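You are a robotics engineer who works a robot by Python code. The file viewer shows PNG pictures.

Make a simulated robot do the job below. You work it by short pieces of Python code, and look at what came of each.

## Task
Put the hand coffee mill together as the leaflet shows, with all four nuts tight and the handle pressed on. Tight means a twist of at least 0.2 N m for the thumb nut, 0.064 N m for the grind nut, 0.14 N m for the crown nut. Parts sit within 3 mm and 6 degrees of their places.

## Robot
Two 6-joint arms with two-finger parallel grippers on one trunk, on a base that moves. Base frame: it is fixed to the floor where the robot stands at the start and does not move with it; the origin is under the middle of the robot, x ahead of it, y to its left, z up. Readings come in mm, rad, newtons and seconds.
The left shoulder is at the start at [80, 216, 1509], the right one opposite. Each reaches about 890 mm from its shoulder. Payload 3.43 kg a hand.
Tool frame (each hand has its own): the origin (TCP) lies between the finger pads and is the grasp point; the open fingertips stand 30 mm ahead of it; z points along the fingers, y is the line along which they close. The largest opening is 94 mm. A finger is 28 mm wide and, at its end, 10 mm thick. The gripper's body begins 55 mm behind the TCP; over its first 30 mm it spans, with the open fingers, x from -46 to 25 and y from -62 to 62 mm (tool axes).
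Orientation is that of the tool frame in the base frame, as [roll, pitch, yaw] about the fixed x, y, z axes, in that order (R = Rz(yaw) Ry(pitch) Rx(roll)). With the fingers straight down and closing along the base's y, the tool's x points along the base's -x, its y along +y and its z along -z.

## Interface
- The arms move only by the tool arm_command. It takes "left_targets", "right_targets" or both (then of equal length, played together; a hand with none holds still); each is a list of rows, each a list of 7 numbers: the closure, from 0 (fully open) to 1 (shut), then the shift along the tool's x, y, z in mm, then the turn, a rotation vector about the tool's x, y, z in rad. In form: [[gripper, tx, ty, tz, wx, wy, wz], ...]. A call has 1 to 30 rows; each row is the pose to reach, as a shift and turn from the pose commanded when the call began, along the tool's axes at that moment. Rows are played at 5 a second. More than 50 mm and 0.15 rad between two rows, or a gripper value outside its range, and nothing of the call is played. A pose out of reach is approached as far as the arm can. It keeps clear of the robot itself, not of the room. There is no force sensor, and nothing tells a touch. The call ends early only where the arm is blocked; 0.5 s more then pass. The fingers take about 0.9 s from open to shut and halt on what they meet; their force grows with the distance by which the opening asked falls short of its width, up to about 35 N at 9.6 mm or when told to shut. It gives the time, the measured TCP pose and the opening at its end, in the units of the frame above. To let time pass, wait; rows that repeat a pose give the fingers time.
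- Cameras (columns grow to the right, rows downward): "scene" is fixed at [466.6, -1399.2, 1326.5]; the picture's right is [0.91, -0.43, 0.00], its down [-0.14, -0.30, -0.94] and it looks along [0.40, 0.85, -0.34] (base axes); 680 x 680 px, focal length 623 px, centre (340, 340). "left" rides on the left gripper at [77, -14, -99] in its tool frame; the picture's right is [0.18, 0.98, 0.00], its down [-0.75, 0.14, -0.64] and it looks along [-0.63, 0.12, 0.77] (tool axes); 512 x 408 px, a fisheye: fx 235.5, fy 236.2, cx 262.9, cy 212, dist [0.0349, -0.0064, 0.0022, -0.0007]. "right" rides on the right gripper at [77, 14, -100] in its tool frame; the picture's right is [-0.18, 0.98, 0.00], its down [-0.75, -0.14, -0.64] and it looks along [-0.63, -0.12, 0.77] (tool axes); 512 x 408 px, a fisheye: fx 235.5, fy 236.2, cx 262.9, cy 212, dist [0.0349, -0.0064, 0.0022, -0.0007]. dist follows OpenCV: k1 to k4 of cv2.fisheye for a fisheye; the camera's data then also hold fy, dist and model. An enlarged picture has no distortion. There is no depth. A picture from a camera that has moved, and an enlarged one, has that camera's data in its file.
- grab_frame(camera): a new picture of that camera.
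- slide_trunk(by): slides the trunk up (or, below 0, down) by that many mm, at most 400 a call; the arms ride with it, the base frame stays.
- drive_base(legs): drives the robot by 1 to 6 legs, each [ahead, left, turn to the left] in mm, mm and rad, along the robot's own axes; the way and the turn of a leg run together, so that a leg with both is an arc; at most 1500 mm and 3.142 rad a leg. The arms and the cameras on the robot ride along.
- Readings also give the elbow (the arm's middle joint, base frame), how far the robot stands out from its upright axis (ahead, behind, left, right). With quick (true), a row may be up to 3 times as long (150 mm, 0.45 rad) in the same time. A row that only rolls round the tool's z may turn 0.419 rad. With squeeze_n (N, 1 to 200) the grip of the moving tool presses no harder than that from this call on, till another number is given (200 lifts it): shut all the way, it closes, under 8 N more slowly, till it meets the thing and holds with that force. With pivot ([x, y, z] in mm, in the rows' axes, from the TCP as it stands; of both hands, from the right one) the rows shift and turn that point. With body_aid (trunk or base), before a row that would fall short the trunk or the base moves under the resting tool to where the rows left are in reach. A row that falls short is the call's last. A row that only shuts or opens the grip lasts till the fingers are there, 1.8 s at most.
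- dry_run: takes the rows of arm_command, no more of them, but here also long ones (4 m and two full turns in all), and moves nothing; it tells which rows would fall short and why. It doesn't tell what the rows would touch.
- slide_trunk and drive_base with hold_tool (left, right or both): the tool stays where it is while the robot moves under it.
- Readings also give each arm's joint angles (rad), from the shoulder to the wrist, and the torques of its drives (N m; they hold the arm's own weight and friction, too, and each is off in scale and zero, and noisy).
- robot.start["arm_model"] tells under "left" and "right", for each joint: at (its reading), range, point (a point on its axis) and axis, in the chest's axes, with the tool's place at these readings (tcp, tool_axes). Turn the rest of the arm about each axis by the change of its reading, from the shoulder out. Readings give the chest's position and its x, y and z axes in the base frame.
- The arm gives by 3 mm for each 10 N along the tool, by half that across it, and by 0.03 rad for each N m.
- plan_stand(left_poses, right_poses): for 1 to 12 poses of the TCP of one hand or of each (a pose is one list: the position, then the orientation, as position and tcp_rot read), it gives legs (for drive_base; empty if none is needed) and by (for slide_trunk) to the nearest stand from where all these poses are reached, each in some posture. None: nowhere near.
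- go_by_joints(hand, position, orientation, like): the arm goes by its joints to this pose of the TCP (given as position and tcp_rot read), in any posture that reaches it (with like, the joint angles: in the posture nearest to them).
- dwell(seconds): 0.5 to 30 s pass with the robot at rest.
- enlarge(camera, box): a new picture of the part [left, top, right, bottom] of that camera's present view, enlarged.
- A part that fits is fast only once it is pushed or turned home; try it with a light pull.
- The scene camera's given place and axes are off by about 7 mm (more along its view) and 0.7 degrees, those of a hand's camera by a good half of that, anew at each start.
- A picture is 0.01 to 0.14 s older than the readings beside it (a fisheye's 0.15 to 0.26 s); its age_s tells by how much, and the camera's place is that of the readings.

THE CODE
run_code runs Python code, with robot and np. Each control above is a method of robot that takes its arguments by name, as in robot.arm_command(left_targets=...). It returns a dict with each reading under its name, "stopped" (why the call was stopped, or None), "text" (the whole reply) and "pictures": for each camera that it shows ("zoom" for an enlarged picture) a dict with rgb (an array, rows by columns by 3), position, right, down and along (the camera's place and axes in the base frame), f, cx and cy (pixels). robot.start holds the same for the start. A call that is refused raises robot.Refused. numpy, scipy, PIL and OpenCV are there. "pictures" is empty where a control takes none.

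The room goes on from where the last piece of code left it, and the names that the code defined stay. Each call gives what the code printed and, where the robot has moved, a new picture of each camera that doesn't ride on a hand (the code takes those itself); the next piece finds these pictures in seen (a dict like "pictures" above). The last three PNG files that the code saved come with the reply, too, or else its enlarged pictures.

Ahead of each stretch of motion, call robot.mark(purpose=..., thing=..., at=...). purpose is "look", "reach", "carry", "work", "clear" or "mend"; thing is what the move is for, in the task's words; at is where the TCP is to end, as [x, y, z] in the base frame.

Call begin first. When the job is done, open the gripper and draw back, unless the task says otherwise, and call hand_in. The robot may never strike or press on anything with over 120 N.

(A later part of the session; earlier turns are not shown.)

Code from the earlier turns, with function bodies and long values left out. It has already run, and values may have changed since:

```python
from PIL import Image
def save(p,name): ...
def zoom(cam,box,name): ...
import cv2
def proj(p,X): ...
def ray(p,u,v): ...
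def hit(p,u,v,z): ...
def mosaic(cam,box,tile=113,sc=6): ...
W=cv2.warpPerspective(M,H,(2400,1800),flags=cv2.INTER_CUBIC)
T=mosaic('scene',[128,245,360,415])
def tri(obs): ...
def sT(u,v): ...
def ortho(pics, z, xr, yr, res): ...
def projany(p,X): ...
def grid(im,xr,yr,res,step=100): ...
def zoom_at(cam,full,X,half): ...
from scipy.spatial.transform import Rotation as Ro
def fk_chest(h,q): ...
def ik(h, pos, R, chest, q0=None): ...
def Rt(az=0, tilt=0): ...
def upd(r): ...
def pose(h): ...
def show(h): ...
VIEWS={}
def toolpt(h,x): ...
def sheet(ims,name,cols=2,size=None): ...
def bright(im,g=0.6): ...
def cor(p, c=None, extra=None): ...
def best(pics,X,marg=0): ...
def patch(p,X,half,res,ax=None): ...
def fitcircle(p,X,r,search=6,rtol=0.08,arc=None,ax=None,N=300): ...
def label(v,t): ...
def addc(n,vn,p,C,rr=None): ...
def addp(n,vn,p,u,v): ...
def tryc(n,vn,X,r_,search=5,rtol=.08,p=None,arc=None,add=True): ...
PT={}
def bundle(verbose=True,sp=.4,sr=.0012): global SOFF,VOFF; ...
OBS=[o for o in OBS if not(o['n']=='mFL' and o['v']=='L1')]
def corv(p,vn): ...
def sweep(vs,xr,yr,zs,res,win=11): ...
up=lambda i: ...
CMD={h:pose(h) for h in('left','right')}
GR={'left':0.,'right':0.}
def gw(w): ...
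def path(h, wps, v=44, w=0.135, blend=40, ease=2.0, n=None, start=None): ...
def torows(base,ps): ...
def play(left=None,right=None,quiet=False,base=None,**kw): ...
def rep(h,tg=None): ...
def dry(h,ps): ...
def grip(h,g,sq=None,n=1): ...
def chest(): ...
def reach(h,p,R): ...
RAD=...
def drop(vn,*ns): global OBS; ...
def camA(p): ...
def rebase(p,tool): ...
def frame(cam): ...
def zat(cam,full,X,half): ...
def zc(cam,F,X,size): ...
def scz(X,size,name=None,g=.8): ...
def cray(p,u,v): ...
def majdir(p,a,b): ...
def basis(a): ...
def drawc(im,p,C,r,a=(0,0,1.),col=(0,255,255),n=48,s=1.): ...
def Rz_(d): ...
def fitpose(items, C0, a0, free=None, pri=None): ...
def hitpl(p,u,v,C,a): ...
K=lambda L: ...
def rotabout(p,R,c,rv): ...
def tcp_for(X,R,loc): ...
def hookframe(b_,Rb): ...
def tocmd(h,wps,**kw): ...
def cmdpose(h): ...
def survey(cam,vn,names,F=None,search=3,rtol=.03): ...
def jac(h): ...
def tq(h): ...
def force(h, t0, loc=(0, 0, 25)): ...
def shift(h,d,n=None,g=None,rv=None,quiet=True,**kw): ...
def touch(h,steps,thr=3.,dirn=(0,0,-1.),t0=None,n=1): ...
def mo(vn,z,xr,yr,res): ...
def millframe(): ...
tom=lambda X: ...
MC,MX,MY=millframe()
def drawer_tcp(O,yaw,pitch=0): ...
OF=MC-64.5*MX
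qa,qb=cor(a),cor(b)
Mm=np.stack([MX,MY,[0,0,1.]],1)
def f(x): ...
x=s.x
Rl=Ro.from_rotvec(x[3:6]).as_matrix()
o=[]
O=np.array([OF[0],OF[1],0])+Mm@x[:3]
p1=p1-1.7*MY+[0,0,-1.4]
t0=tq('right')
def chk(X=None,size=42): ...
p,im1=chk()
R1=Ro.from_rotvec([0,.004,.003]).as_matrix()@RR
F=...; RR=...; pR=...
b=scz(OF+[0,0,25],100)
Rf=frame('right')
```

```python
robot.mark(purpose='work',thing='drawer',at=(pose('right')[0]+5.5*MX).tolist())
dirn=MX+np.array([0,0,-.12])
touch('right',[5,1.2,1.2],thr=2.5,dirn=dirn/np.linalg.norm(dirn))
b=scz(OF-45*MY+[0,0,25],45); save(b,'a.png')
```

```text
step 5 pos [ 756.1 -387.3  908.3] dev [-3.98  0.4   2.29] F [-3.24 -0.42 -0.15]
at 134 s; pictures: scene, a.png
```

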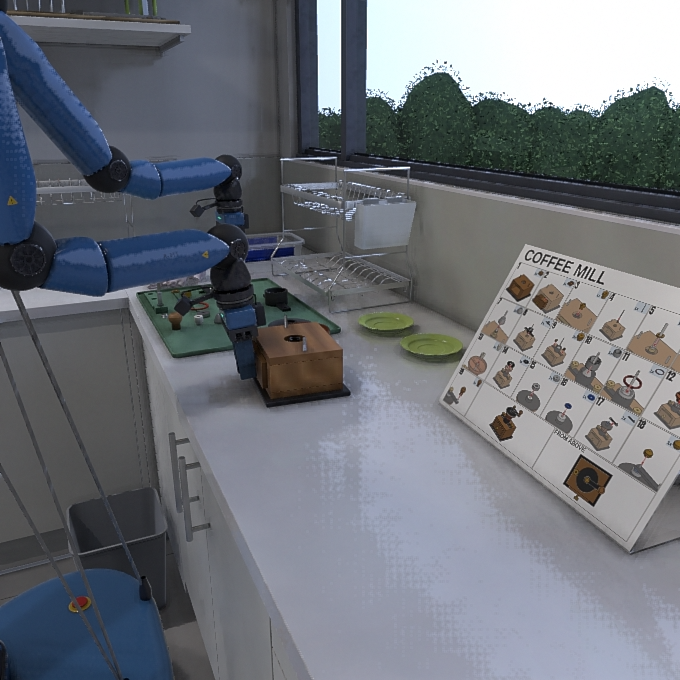

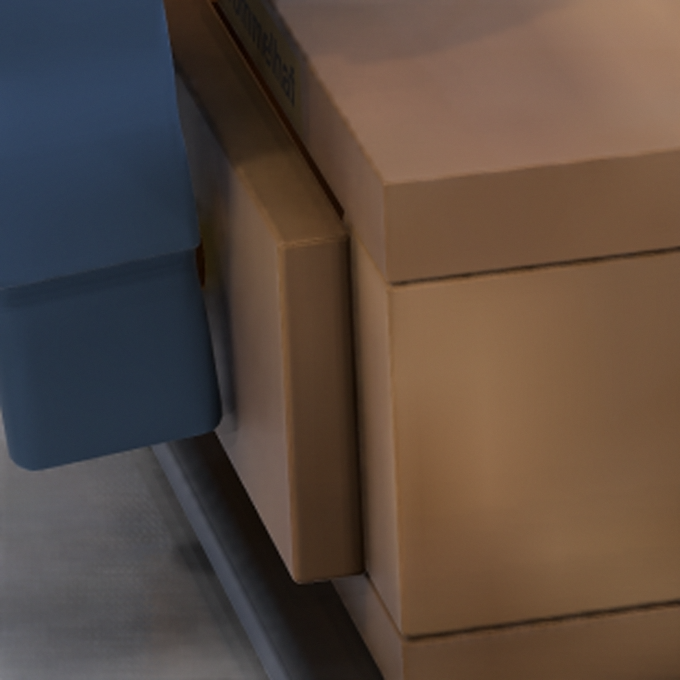

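```python
shift('right',MX*1.0,n=1)
pR,RR=pose('right'); RO=Rt(50,58); PO=np.array([745,-535,1005.])
pr=[(pR-.7*MX,RR,gw(40))]*2+path('right',[(pR-16*MX+[0,0,30],RR,gw(45)),([735,-440,985],Rt(15,25),gw(70)),(PO,RO,0.)],start=(pR-.7*MX,RR),blend=20)
for i in range(2,5): pr[i]=(pr[i][0],pr[i][1],min(pr[i][2],gw(40)))
print(reach('right',PO,RO)); r=dry('right',pr)
if 'every' in r['text']:
    robot.mark(purpose='clear',thing='drawer',at=PO.tolist()); play(right=pr)
Rf=frame('right'); a=zc('right',Rf,MC+[0,0,10],110); b=scz(OF+[40,0,40],110); sheet([cv2.resize(a['rgb'][::-1,::-1],(680,680)),b['rgb']],'a.png'); save(Rf,'right.png')
```

```text
(array([ 0.68, -0.18,  0.  ,  1.76,  1.01, -1.57, -1.55]), 0.0)
dry right every row is in reach
t=138.1 right at [ 746.1 -535.3 1004.6] w 93.1 meas-cmd [-3.61  0.28  2.01] rot [ 0.27 -4.2   5.41] | off target [ 1.1 -0.3 -0.4] [ 1.2  -2.79  2.73] 
   q [ 0.69 -0.18  0.    1.76  1.02 -1.57 -1.56] tq [-0.59  5.49  0.08  6.95  0.91  0.04  0.01] chest [331.4, -267.2, 1509.4]
at 138 s; pictures: scene, a.png, right.png
```

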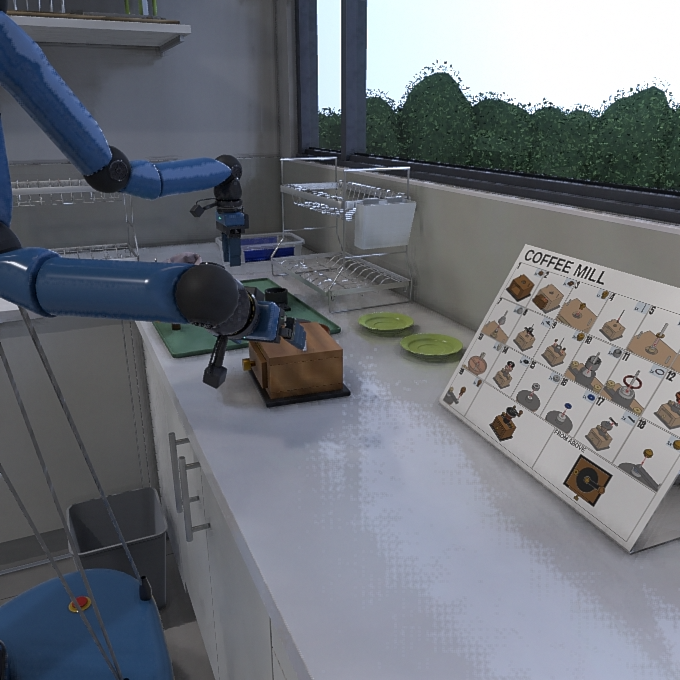

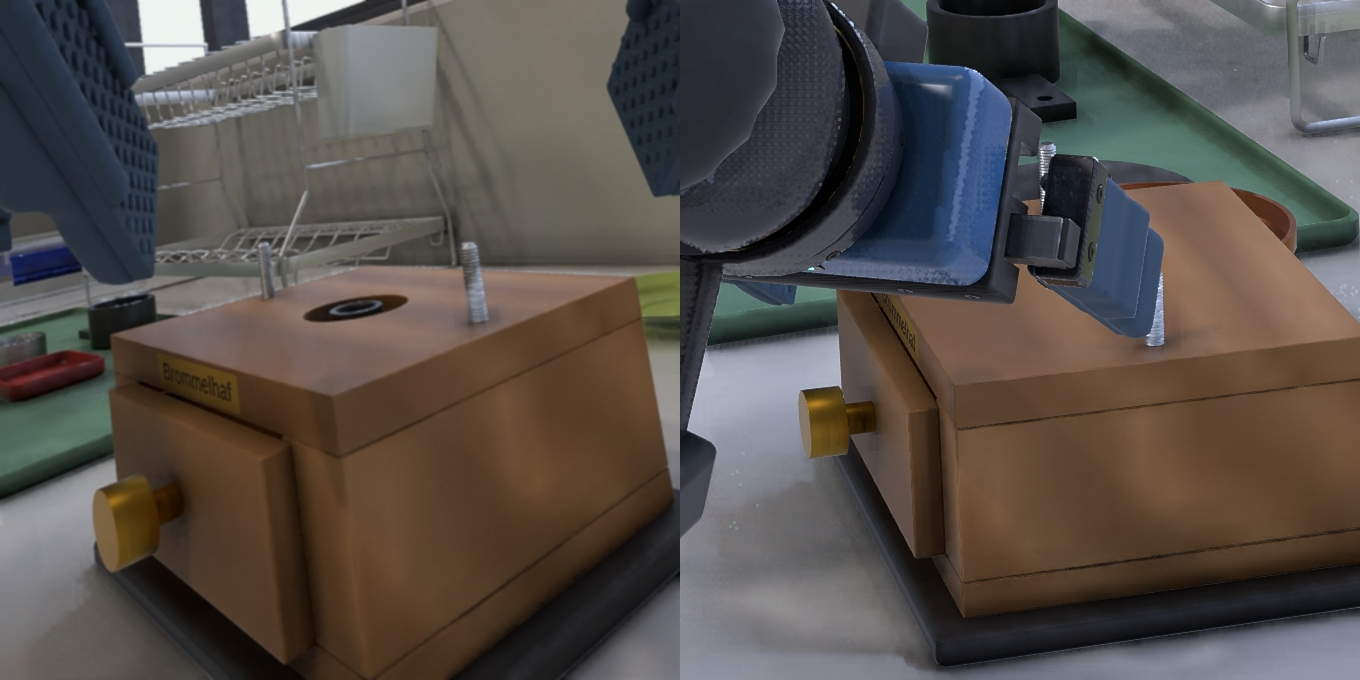

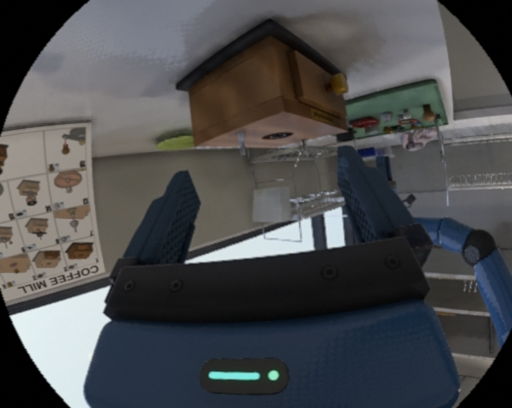

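```python
Lf=frame('left'); rep('left')
VIEWS['L6']=[zat('left',Lf,X,38) for X in ([897,157,865],[868,195,865],[890,240,865],[830,200,865],[840,280,865],[785,245,865],[770,195,865],[900,108,865])]
xr,yr=(745,935),(75,310)
Image.fromarray(grid(ortho([cor(Lf)]+[cor(p) for p in VIEWS['L6']],868,xr,yr,.2),xr,yr,.2,20)).save('a.png')
sheet([bright(p['rgb'],.8) for p in VIEWS['L6'][:6]],'b.png',3)
```

```text
t=138.1 left at [894.2 161.7 983.2] w 45.8 meas-cmd [-3.97  1.28  1.69] rot [ 3.28  1.99 -0.42] 
   q [ 0.42  0.51  0.    1.11 -0.01 -1.62 -0.41] tq [ 0.31 15.92  0.12  7.9  -0.05 -0.01 -0.04] chest [331.4, -267.2, 1509.4]
at 138 s; pictures: a.png, b.png
```

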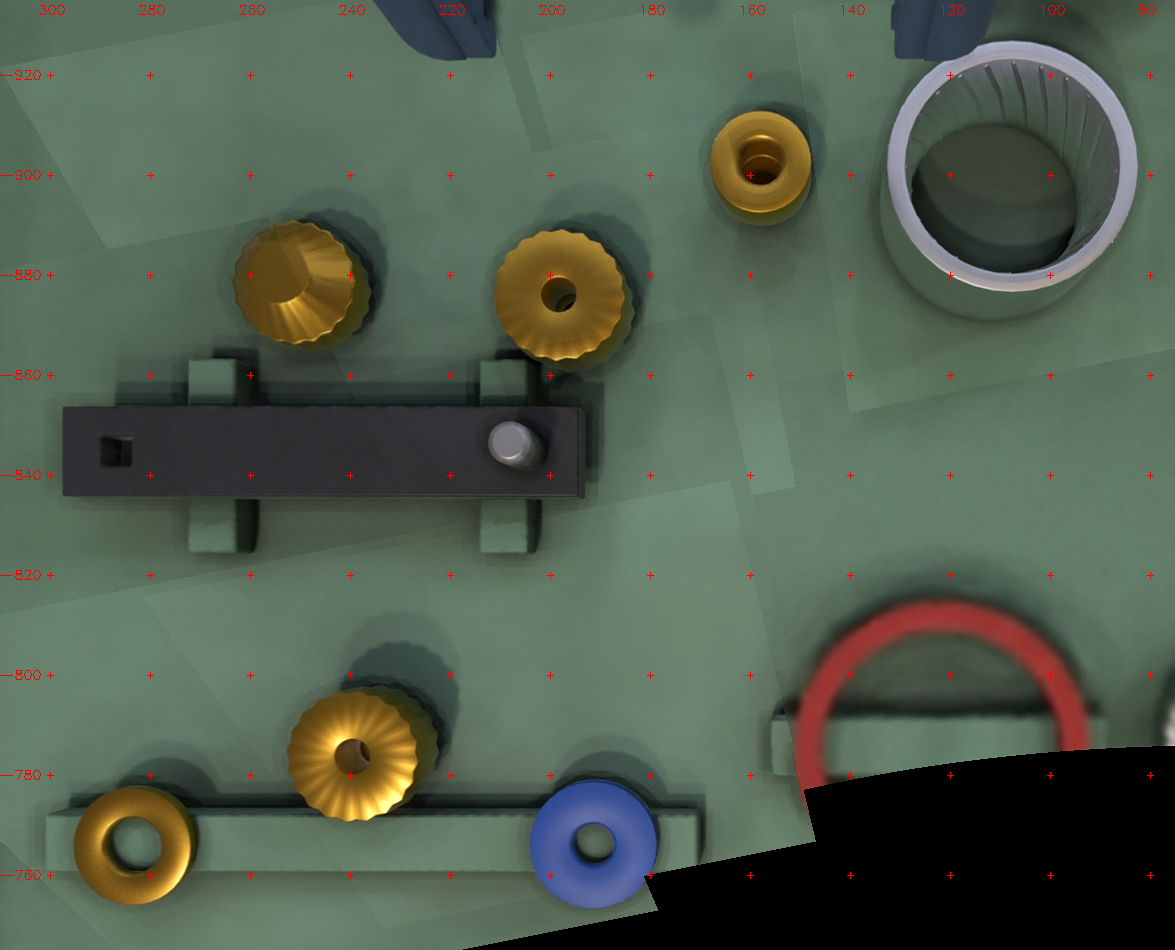

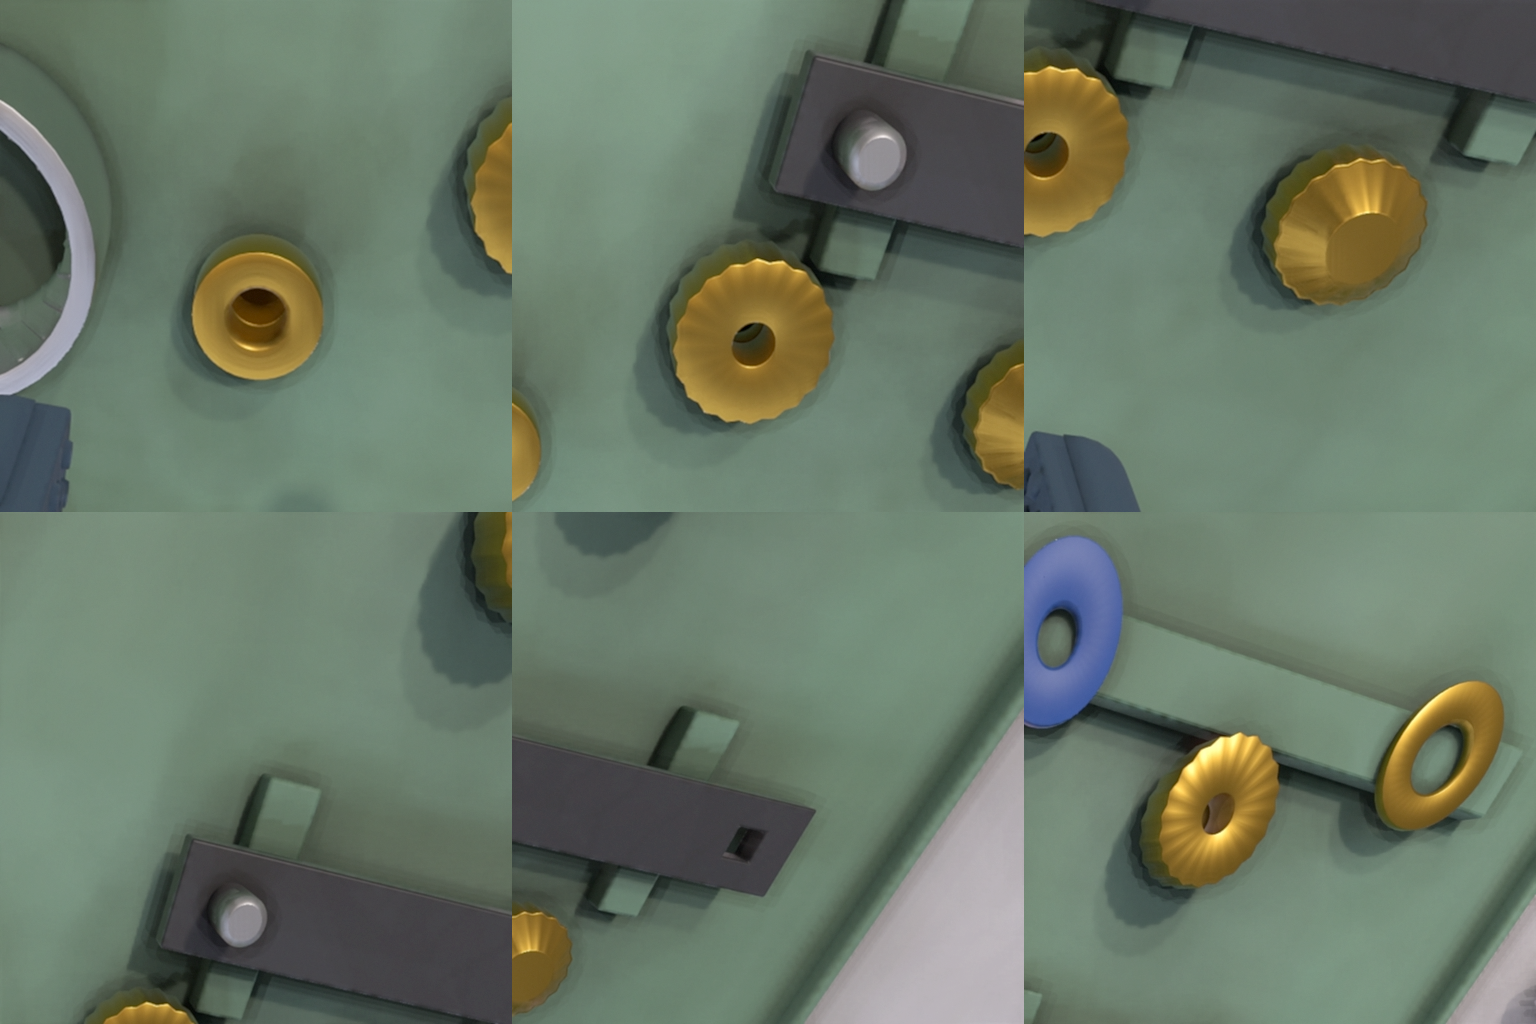

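```python
Image.fromarray(np.hstack([W[1200:1750,0:400],W[1200:1750,650:1150],W[1200:1750,1650:2150]])).save('a.png')
Image.fromarray(cv2.resize(np.hstack([W[400:800,0:400],W[0:400,1600:2000],W[400:800,1600:2000]]),None,fx=1.3,fy=1.3,interpolation=cv2.INTER_CUBIC)).save('b.png')
o=[]
for vn in ('L1','L2'):
    for z,half in ((990,11),(978,11),(893,14),(870,16)):
        X=np.array([700,139,z]); p=best([corv(p,vn) for p in VIEWS[vn]],X,20)
        if p is None: o.append(np.zeros((300,300,3),np.uint8)); continue
        u=projany(p,X)[0]; kk=p['f']/((X-p['position'])@p['along']); o.append(label(cv2.resize(bright(cv2.getRectSubPix(p['rgb'],(int(2*half*kk),)*2,(float(u[0]),float(u[1]))),.7),(300,300),interpolation=cv2.INTER_CUBIC),f'{vn} {z}'))
o.append(cv2.resize(bright(T[65:185,110:230],.8),(300,300),interpolation=cv2.INTER_CUBIC)); o.append(cv2.resize(bright(T[270:390,135:255],.8),(300,300),interpolation=cv2.INTER_CUBIC))
sheet(o,'c.png',4)
```

```text
at 138 s; pictures: a.png, b.png, c.png
```

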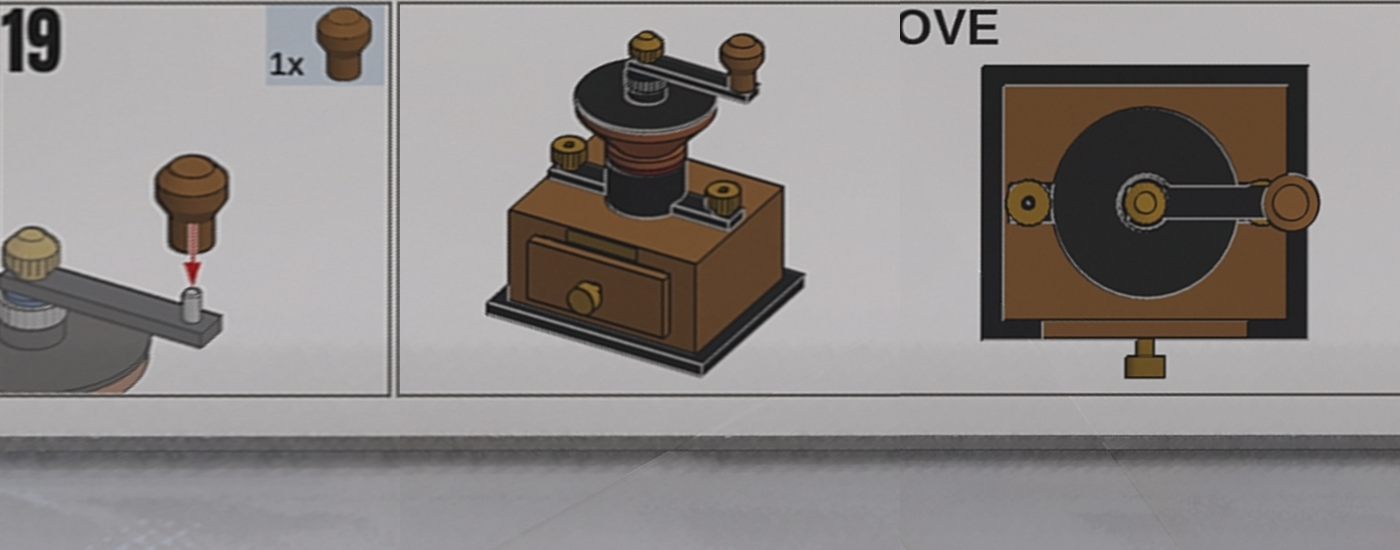

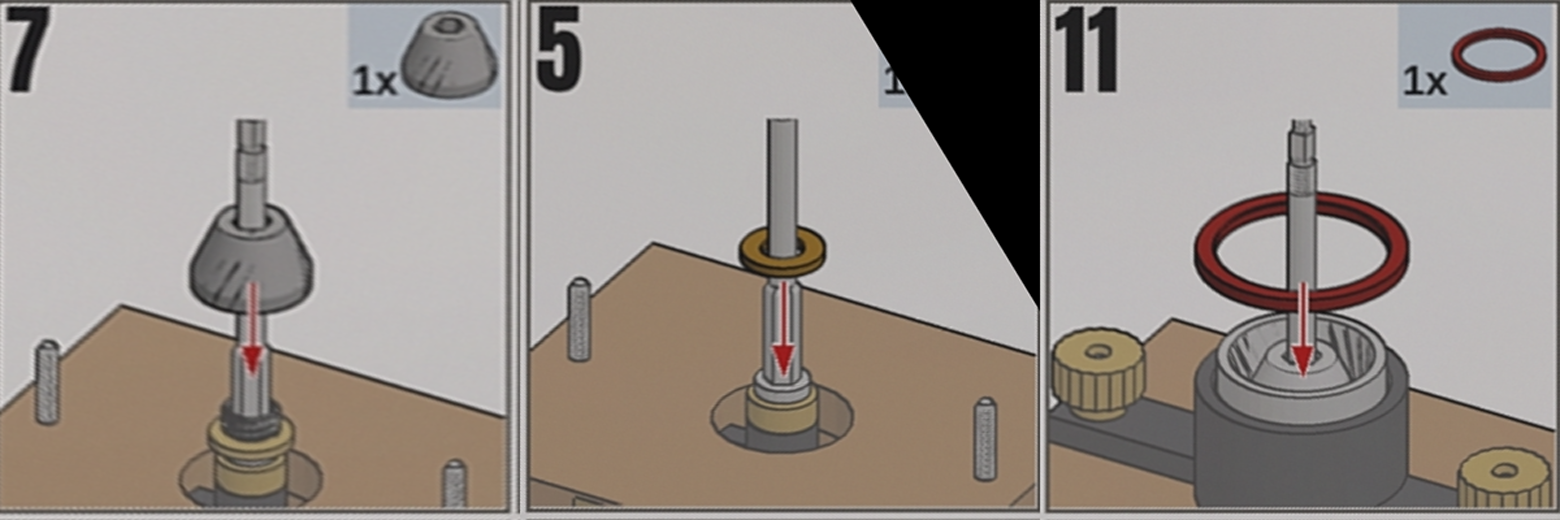

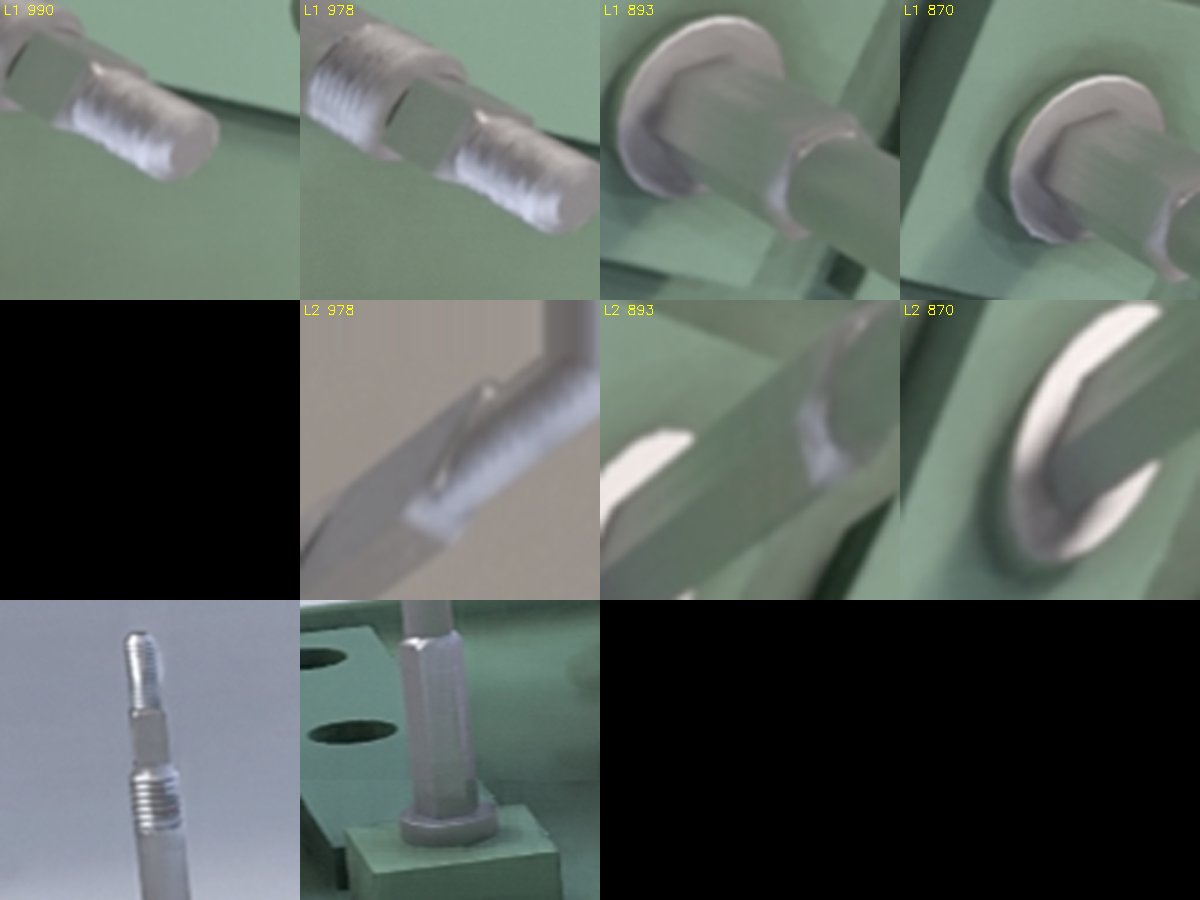

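```python
ims=[]
def circ(n,vn,X,r_,search=3,rtol=.05,p=None,arc=None):
    X=np.array(X,float); ps=[corv(p,vn) for p in (VIEWS[vn] if p is None else [p])]; q=best(ps,X,r_+4); p0=(VIEWS[vn] if p is None else [p])[[i for i,a in enumerate(ps) if a is q][0]]
    C,rr,v=fitcircle(q,X,r_,search,rtol,arc); ims.append(label(cv2.resize(v,(240,240)),f'{n} {vn} {rr:.1f} {C[:2].round(1)}'))
    OBS.append(dict(n=n,v=vn,p={k:v for k,v in p0.items() if k!='rgb'},u=projany(q,C)[0],rr=rr/np.linalg.norm(C-q['position']) if rtol>0 else None)); return C,rr
circ('bush','L6',[902,158,869.5],10); circ('bush','L2',[902,158,869.5],10)
robot.mark(purpose='reach',thing='brass bushing',at=[902,158,893])
RO=Rt(36,58); PO=np.array([694,-517,1003.])
pl=path('left',[([902,158,965],Rt(70,0),gw(34)),([902,158,922],Rt(90,0))],blend=20); pr=path('right',[(PO,RO)],v=15); dry('left',pl); dry('right',pr)
play(left=pl,right=pr)
Lf=frame('left'); VIEWS['L7']=[zc('left',Lf,X,s) for X,s in (([902,158,869],20),([876,198,871],24),([878,250,868],24),([846,207,875],20),([845,287,868],18),([784,240,871],24),([766,191,863],24),(PT['washer'],22))]
circ('bush','L7',[902,158,869.5],10)
for vn in ('L6','L7'):
    circ('nutA',vn,[875,197.5,871],12.8); circ('nutB',vn,[784,238,871],12.8); circ('crowntop',vn,[878,250,874],6,4,.12); circ('blue',vn,[766,191,863],13); circ('pin',vn,[846,206,880],3.2,3,.15)
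circ('washer','L7',PT['washer'],12); circ('washer','L6',PT['washer'],12); circ('ring','L6',PT['ring'],24)
sheet(ims,'a.png',5)
```

```text
dry left every row is in reach
dry right right hand would fall short: row 3, 4, 5, 6 (row 3: the arm would meet the robot's body; short by 10.0 mm and 0.052 rad; no clear posture reaches the last pose from here; it does with the base 0.0 mm ahead and 100.0 to the left; it does with the tool turned by [-0.384, 0.192, -0.314] rad about the base axes; with body_aid the robot looks for a place from which the rows are in reach)
t=139.7 left at [897.5 159.3 980.1] w 42.5 meas-cmd [-8.59  2.78 59.76] rot [    6.91     4.98 -1307.63] | off target [-4.5  1.3 58.1] [    2.8      5.43 -1307.2 ] 
   q [ 0.41  0.52  0.    1.09 -0.01 -1.61 -0.15] tq [ 0.31 15.46  0.17  7.89 -0.01  0.01 -0.03] chest [331.1, -266.9, 1509.4]
t=139.7 right at [ 730.1 -529.9 1003. ] w 93.1 meas-cmd [ 32.39 -12.9    1.8 ] rot [  1.8   -0.16 166.27] | off target [ 36.1 -12.9   0. ] [  1.18   4.02 160.86] 
   q [ 0.7  -0.26  0.    1.83  1.01 -1.51 -1.53] tq [-0.1   4.66  0.24  7.12  1.02  0.05 -0.08] chest [331.1, -266.9, 1509.4]
at 140 s; pictures: scene, a.png
```

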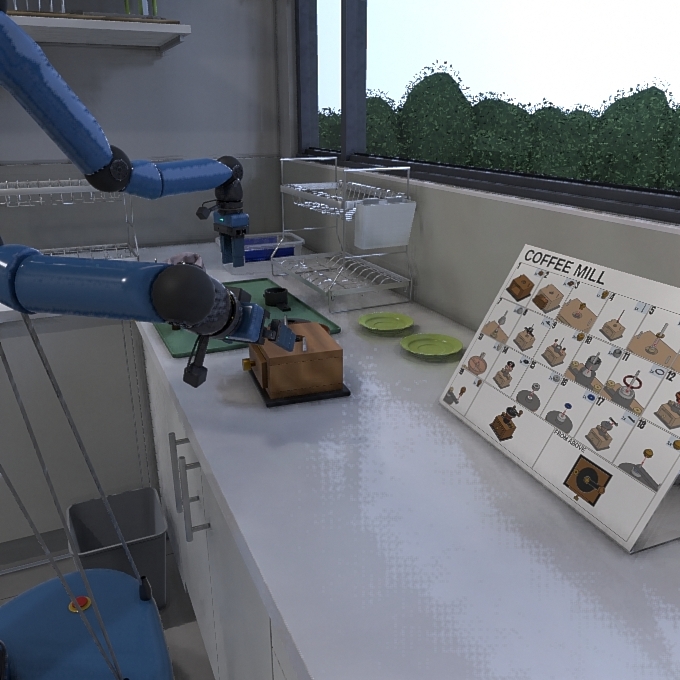

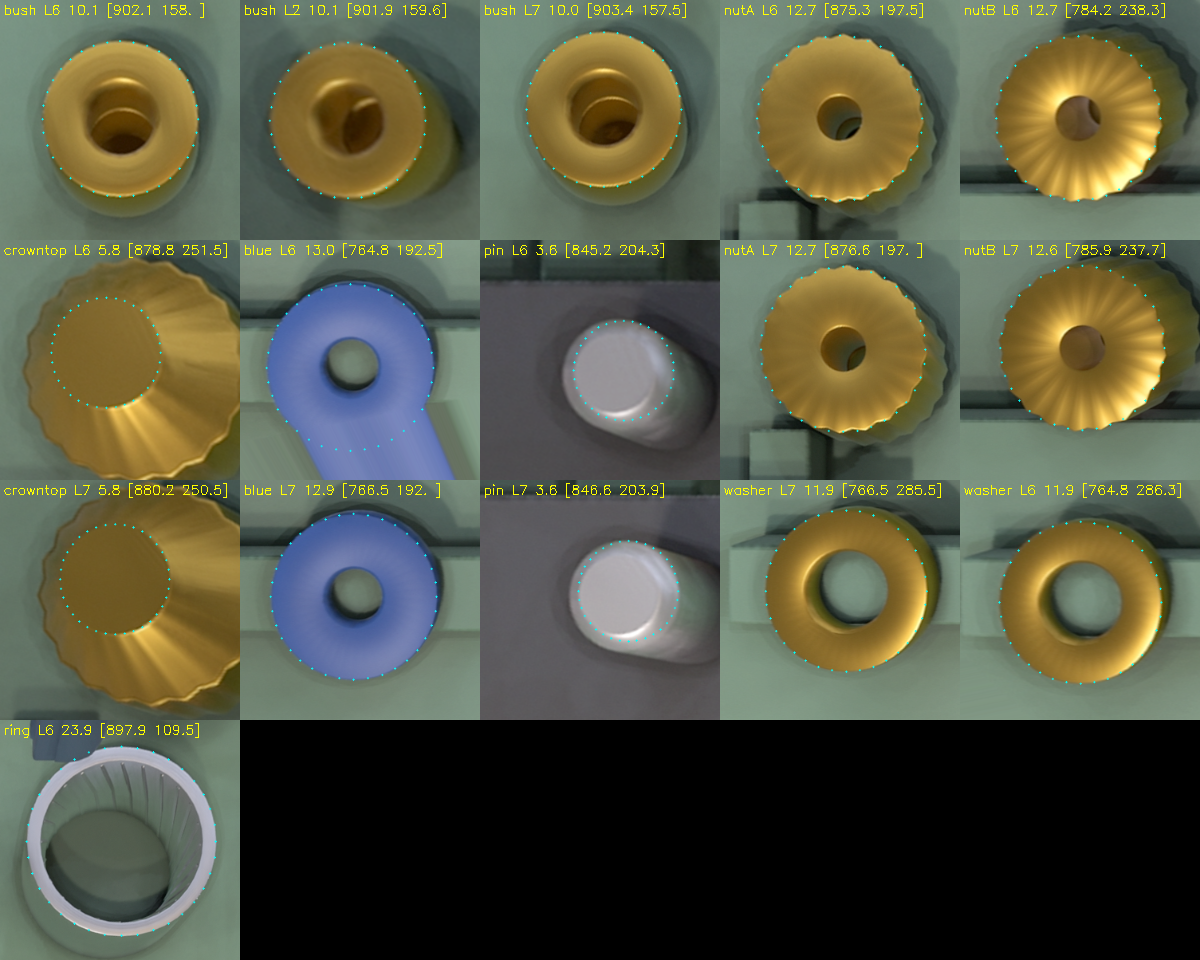

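```python
_play=play
def play(left=None,right=None,check=True,**kw):
    A={h:v for h,v in(('left',left),('right',right)) if v}
    if check:
        for h,v in A.items():
            p,R=pose(h)
            if max(np.linalg.norm(x[0]-p) for x in v)<12 and max(Ro.from_matrix(R.T@x[1]).magnitude() for x in v)<.1: continue
            ps=v[::-1][::-(-len(v)//30)][::-1]; r=robot.dry_run(**{h+'_targets':torows(pose(h),ps)})
            if 'every row' not in r['text']: raise RuntimeError(r['text'])
    r=_play(left=left,right=right,**kw)
    for h,v in A.items():
        if np.linalg.norm(pose(h)[0]-v[-1][0])>12 or Ro.from_matrix(pose(h)[1].T@v[-1][1]).magnitude()>.06: print('FELL SHORT',r['text']); CMD[h]=pose(h); raise RuntimeError('short')
    return r
CMD['left']=pose('left'); CMD['right']=pose('right'); GR['left']=gw(42.5)
OBS=[o for o in OBS if o['n']!='pin']
robot.mark(purpose='reach',thing='brass bushing',at=[902,158,893])
pl=path('left',[([902,158,962],Rt(70,0),gw(34)),([902.5,158,922],Rt(90,0))],blend=20); pR,RR=pose('right')
play(left=pl,right=[(pR,RR,gw(52))]*len(pl))
Lf=frame('left'); VIEWS['L8']=[zc('left',Lf,X,s) for X,s in (([902,158,869],20),([876,198,871],24),([878,250,868],24),([846,207,875],20),([784,240,871],24),([766,191,863],24),(PT['washer'],22),(PT['ring'],32))]
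ims=[]; circ('bush','L8',[902,158,869.5],10); circ('nutA','L8',[875,197.5,871],12.8); circ('nutB','L8',[784,238,871],12.8); circ('blue','L8',[766,191,863],13); circ('washer','L8',PT['washer'],12); circ('ring','L8',PT['ring'],24);circ('crowntop','L8',[878,250,874],6,4,.12)
sheet(ims,'a.png',5); save(Lf,'left.png')
```

```text
t=142.5 left at [901.9 159.2 921.7] w 34.5 meas-cmd [-0.6  1.2 -0.3] rot [-2.    1.59 -0.21] | off target [-0.6  1.2 -0.3] [-2.    1.59 -0.21] 
   q [ 0.41  0.58  0.    0.8   0.   -1.38  1.16] tq [ 0.72 16.04  0.14  7.99 -0.02 -0.06 -0.05] chest [331.4, -267.2, 1509.4]
t=142.5 right at [ 732.2 -529.1 1002.5] w 52.2 meas-cmd [ 2.1  0.8 -0.5] rot [0.38 0.38 0.85] | off target [ 2.1  0.8 -0.5] [0.38 0.38 0.85] 
   q [ 0.7  -0.25  0.    1.83  1.01 -1.51 -1.52] tq [-0.08  4.27  0.27  7.12  1.03  0.04 -0.03] chest [331.4, -267.2, 1509.4]
at 143 s; pictures: scene, a.png, left.png
```

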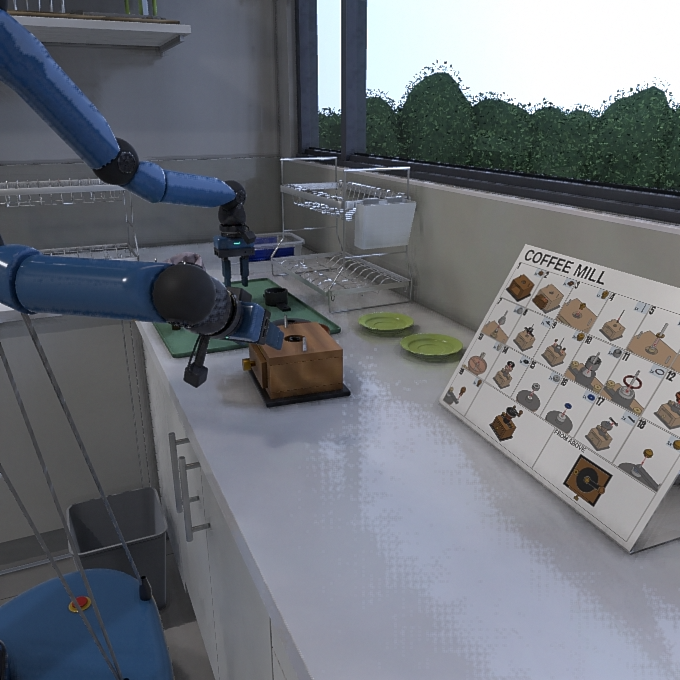

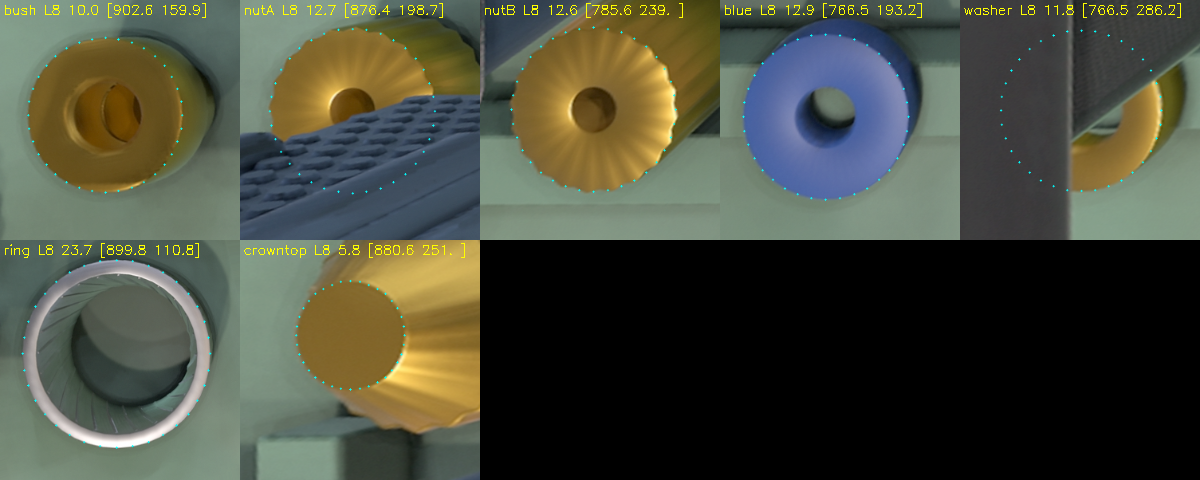

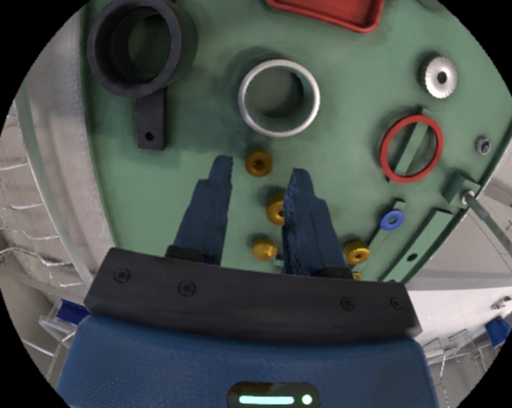

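```python
drop('L8','washer'); ims=[]
PT['earL']=np.array([987,149,862.])
RAD['earL']=3.5
survey('left','L8',['housing','gasket','hole1','hole2','earL'],F=Lf,search=3); sheet(ims,'a.png',5)
bundle(True,sp=.7,sr=.0013)
print({k:v*[1,1,1,1e3,1e3,1e3] for k,v in VOFF.items()})
```

```text
left [ 1.12 -2.52  3.89] [ 9.7   3.91 -7.51] sd [0.32 0.41 0.79] [1.68 1.83 1.37]
right [-0.5   0.51  1.25] [  4.96   3.11 -11.49] sd [0.35 0.52 0.76] [2.67 1.85 1.53]
scene [ 0.91  3.73 12.13] [-8.17  0.31  5.56] sd [2.53 2.51 4.43] [1.89 1.71 3.03]
finger [0.13 0.4  0.  ] stands [ 0.57 -0.18  0.15  0.14 -2.05 -0.34 -4.84 -0.02  0.86] cost 32.52837116506347 191
bFL [ 793.24 -311.47  862.92] sd [0.75 0.76 1.09]  R2:0.0 L1:0.4 L2:0.4
bFR [ 775.24 -468.64  861.27] sd [0.95 1.04 1.17]  R2:0.0 S0:0.1 R3:0.1
blue [765.64 192.73 863.69] sd [0.67 0.56 1.13] r 12.90 L6:0.0 L7:0.0 L8:0.1
boss [ 848.57 -397.5   936.27] sd [0.86 0.87 0.98] r 9.99 R2:0.0 S0:0.1 L1:0.2 R3:0.1
bush [901.85 158.2  871.85] sd [0.48 0.46 0.96] r 9.93 L6:0.0 L2:0.2 L7:0.1 L8:0.1
cone [814.39  -1.32 873.62] sd [0.46 0.46 0.75] r 10.07 L0:0.1 L1:0.1 L2:0.1 L3:0.1 R4:0.1 L5:0.1
crowntop [879.61 252.13 873.27] sd [0.54 0.76 1.04] r 5.85 L6:0.1 L7:0.1 L8:0.1
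earL [973.6  140.3  887.09] sd [ 8.41  8.26 18.2 ] r 3.02 L2:0.3 L8:0.1
earR [985.03  20.28 862.04] sd [0.69 0.57 1.06] r 3.49 L2:0.1 L1:0.1 R5:0.1
gasket [785.11 121.79 864.32] sd [0.49 0.44 0.81] r 29.93 L1:0.2 L2:0.1 S0:0.7 L3:0.0 R4:0.1 L8:0.1
hole1 [700.32 293.44 862.1 ] sd [0.71 0.76 1.04] r 7.56 L0:0.2 L1:0.1 L2:0.3 S0:0.3 L8:0.1
hole2 [700.31 241.5  862.01] sd [0.7  0.72 1.03] r 7.63 L1:0.1 L2:0.2 S0:0.0 L8:0.0
housing [985.13  86.63 889.83] sd [0.62 0.46 0.94] r 29.87 L1:0.4 L2:0.2 S0:0.6 R5:0.1 L8:0.1
lid [ 951.97 -102.63  856.19] sd [0.56 0.52 0.85] r 53.23 L2:0.2 R2:0.3 L3:0.1 R4:0.1 R5:0.2 L5:0.3
mBL [ 922.18 -327.51  935.23] sd [0.84 1.   1.02]  S0:0.1 L1:0.3 L2:0.4
mFL [ 794.16 -310.74  935.48] sd [0.79 0.8  0.98]  R2:0.2 S0:0.3 R3:0.9
mFR [ 775.39 -468.99  935.77] sd [0.93 1.06 1.06]  R2:0.0 S0:0.1 R3:0.2
mhole [ 848.71 -397.49  935.87] sd [0.89 0.88 1.  ] r 19.90 R2:0.1 S0:0.3 R3:0.1
nutA [875.64 197.66 872.03] sd [0.49 0.54 0.97] r 12.66 L6:0.0 L7:0.0 L8:0.0
nutB [785.07 238.21 871.96] sd [0.64 0.72 1.12] r 12.61 L6:0.0 L7:0.0 L8:0.1
ring [898.69 110.02 877.64] sd [0.45 0.39 0.8 ] r 23.92 L2:0.2 L1:0.1 S0:0.3 L3:0.1 R4:0.2 L5:0.1 L6:0.2 L8:0.2
stud1 [ 856.3  -332.72  959.99] sd [0.8  1.02 0.97]  S0:0.1 L1:0.2 L2:0.2
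stud2 [ 841.12 -462.98  960.  ] sd [0.97 1.04 1.02]  R2:0.0 S0:0.2 R3:1.0
washer [765.44 286.72 863.82] sd [0.6  0.69 1.12] r 11.92 L0:0.1 L1:0.2 L2:0.2 L3:0.0 L5:0.1 L7:0.0 L6:0.0
white [761.84  -0.29 874.99] sd [0.71 0.52 1.24] r 9.94 L0:0.0 L1:0.1 R3:0.1
{'L0': array([ 0.  , -0.  , -0.11,  0.09,  0.14,  0.01]), 'L1': array([ 0.  , -0.02, -0.53,  0.69,  0.79,  0.01]), 'L2': array([-0.06, -0.32,  0.21, -0.14,  0.14, -0.05]), 'L3': array([ 0.51, -0.11,  0.04, -0.29, -0.41,  0.34]), 'L5': array([ 0.35,  0.49, -0.19, -0.08, -0.46,  0.46]), 'L6': array([ 0.65,  0.26, -0.28,  0.05, -0.4 ,  0.37]), 'L7': array([-0.66,  0.68,  0.18,  0.4 ,  0.36,  0.67]), 'L8': array([-0.84, -0.78,  0.62, -0.26, -0.01, -1.17]), 'R2': array([0.03, 0.32, 0.34, 0.22, 0.07, 0.16]), 'R3': array([-0.68, -0.08, -0.19, -0.15,  0.48,  0.15]), 'R4': array([ 0.23,  0.15,  0.17,  0.15, -0.18, -0.07]), 'R5': array([ 0.28, -0.7 , -0.13, -0.55, -0.21, -0.35])}
at 143 s; pictures: a.png
```

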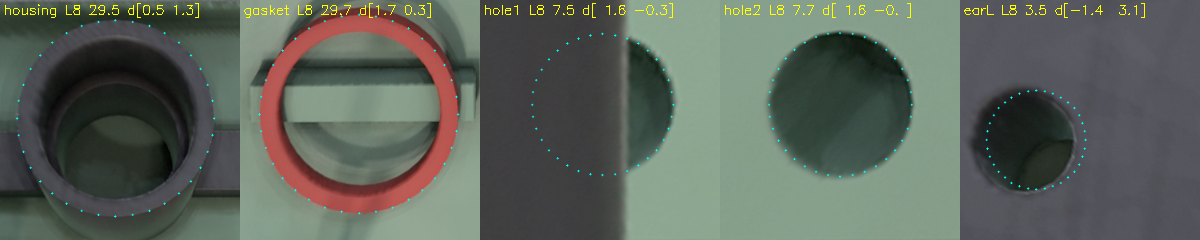

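```python
drop('L8','earL'); PT.pop('earL')
def locate(cam,X,r_,search=3,rtol=.04,F=None,arc=None,ax=None,lab=''):
    F=frame(cam) if F is None else F; p=zc(cam,F,X,r_+8) if cam!='scene' else scz(X,r_+8)
    C,rr,v=fitcircle(cor(p),X,r_,search,rtol,arc,ax); ims.append(label(cv2.resize(v,(300,300)),f'{lab}{cam} {rr:.1f} {C.round(1)}')); return C
def intool(h,X): p,R=pose(h); return R.T@(np.array(X,float)-p)
ims=[]; C=locate('left',PT['bush']-[0,0,.6],10,F=Lf); print(C)
robot.mark(purpose='reach',thing='brass bushing',at=[C[0],C[1],894.5])
play(left=path('left',[([C[0],C[1],C[2]+23],Rt(90,0),gw(30))],v=12))
grip('left',1.,sq=25)
Lf=frame('left'); C=locate('left',toolpt('left',[0,0,23])[0],10,F=Lf,arc=None); print(intool('left',C))
ims.append(cv2.resize(zc('left',Lf,toolpt('left',[0,0,28])[0],25)['rgb'],(300,300))); sheet(ims,'a.png',3)
```

```text
[902.65 159.03 871.25]
t=144.0 left at [902.5 157.7 893.2] w 30.6 meas-cmd [-0.79 -0.19 -1.35] rot [-4.    3.19 -0.41] | off target [-0.15 -1.33 -1.05] [-2.    1.59 -0.21] 
   q [ 0.41  0.65  0.    0.57  0.   -1.22  1.17] tq [ 0.54 16.75  0.16  7.55 -0.03  0.13 -0.03] chest [331.4, -267.1, 1509.4]
t=145.3 left at [902.9 158.1 893.3] w 17.7 meas-cmd [-0.39  0.21 -1.25] rot [-8.01 -3.99 -3.4 ] 
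   q [ 0.41  0.65  0.    0.58  0.01 -1.22  1.16] tq [ 0.28 16.63  0.25  7.21 -0.03  0.   -0.06] chest [331.2, -267.2, 1509.4]
[-0.92 -0.06 22.99]
at 145 s; pictures: scene, a.png
```

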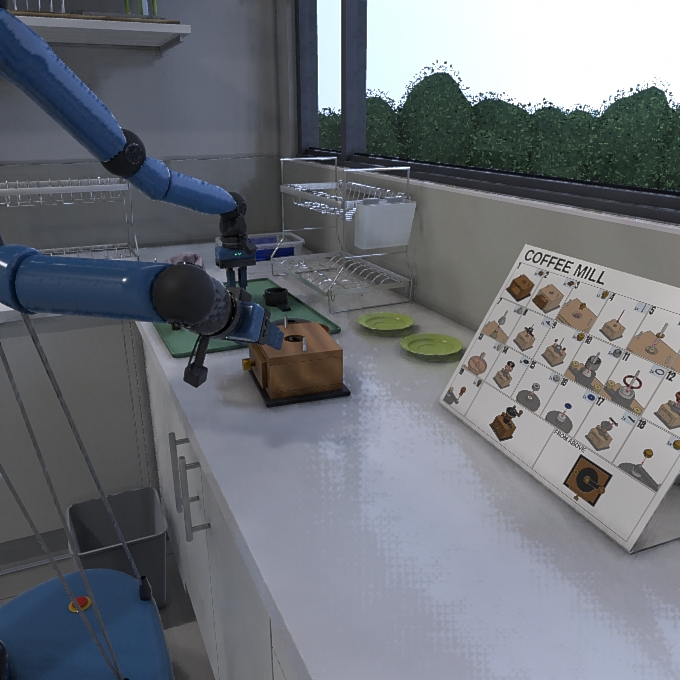

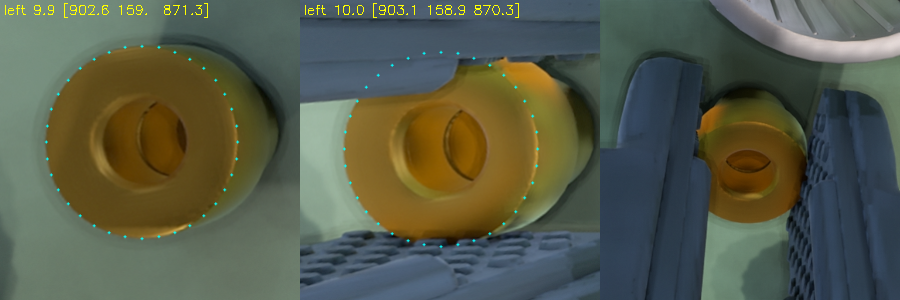

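```python
pL,RL=pose('left'); B=PT['boss'].copy(); tg=B+[0,0,46]
robot.mark(purpose='carry',thing='brass bushing',at=(B+[0,0,31]).tolist())
play(left=path('left',[(pL+[0,0,85],Rt(80,0)),([855,-330,1025],Rt(-10,0)),(tg+[0,0,35],Rt(-20,0)),(tg,)],blend=45))
def views3(X,size=25,marks=(),name='a.png',cams=('left','right','scene'),px=500,g=.7):
    o=[]; P={}
    for c in cams:
        p=scz(X,size) if c=='scene' else zc(c,frame(c),X,size); q=cor(p); P[c]=q
        im=cv2.resize(bright(p['rgb'],g),(px,px),interpolation=cv2.INTER_CUBIC); s=px/p['rgb'].shape[0]; q['s']=s
        for m in marks: drawc(im,q,m[0],m[1],m[2] if len(m)>2 else (0,0,1.),s=s,n=24,col=m[3] if len(m)>3 else (0,255,255))
        o.append(im)
    sheet(o,name,len(cams)); return P
bot=toolpt('left',[-.15,0,39.8])[0]
V=views3(B+[0,0,6],24,[(B,10),(bot,7,(0,0,1.),(255,0,0))])
```

```text
t=149.3 left at [ 853.4 -397.3  980.6] w 17.7 meas-cmd [2.2  1.29 1.32] rot [-2.66 -2.73  0.06] | off target [ 4.83  0.2  -1.67] [5.34 1.26 3.47] 
   q [-0.67  0.64  0.    0.89 -0.   -1.52  0.32] tq [ 0.1  17.65  0.12  8.14 -0.11 -0.03 -0.01] chest [332.3, -266.1, 1508.5]
at 149 s; pictures: scene, a.png
```

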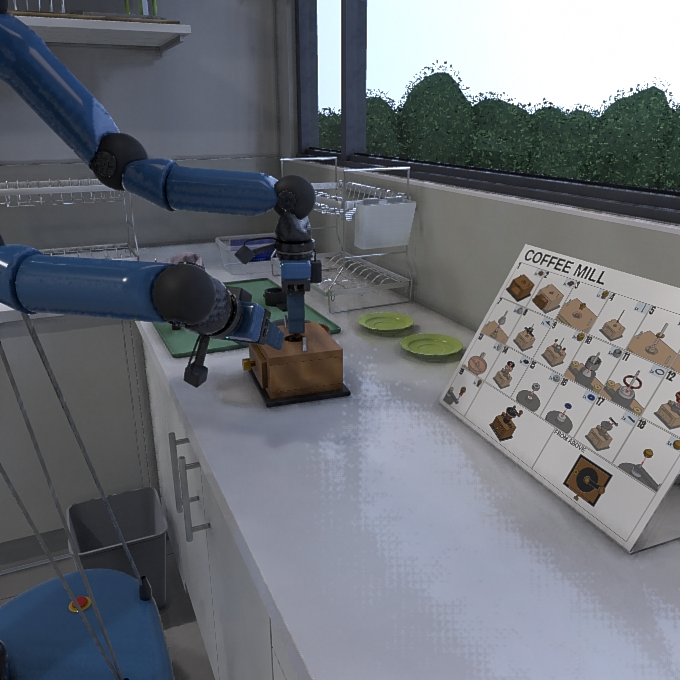

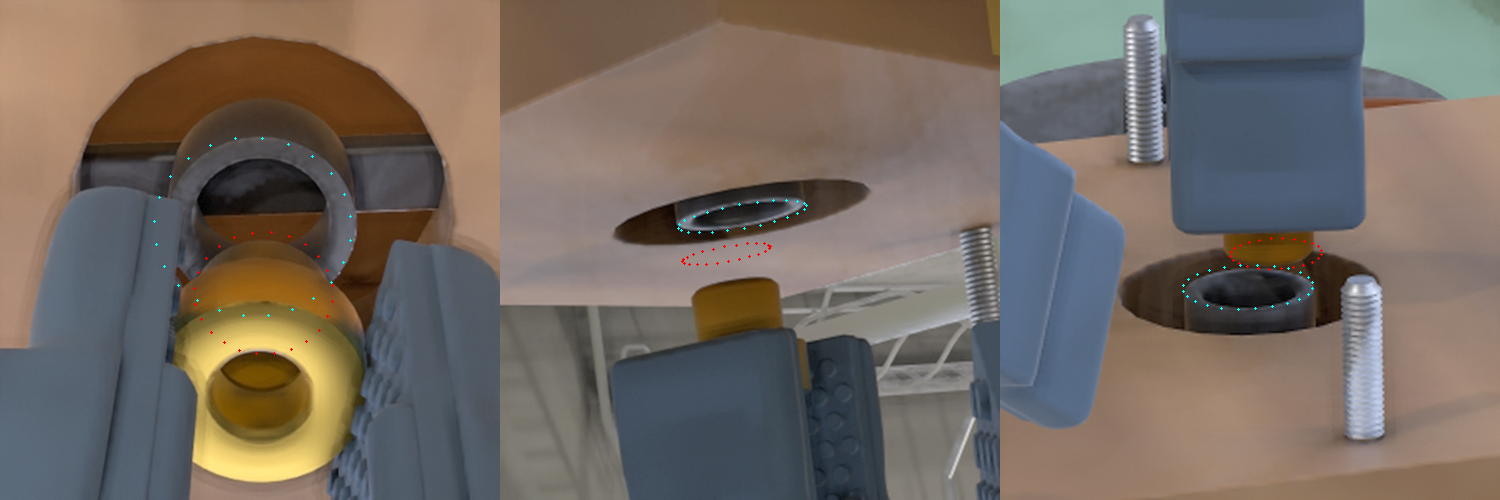

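```python
def settle(t=.6,h='left'): upd(robot.dwell(seconds=t)); rep(h)
settle(.8)
bot=toolpt('left',[-.15,0,39.8])[0]
V=views3(B+[0,0,6],24,[(B,10),(bot,7,(0,0,1.),(255,0,0))])
```

```text
t=150.1 left at [ 853.2 -397.3  980.9] w 17.7 meas-cmd [2.   1.29 1.62] rot [-3.6  -2.4   0.06] 
   q [-0.67  0.64  0.    0.89 -0.   -1.52  0.32] tq [ 0.57 17.41  0.12  7.94 -0.09 -0.04 -0.02] chest [330.9, -266.9, 1507.4]
at 150 s; pictures: scene, a.png
```

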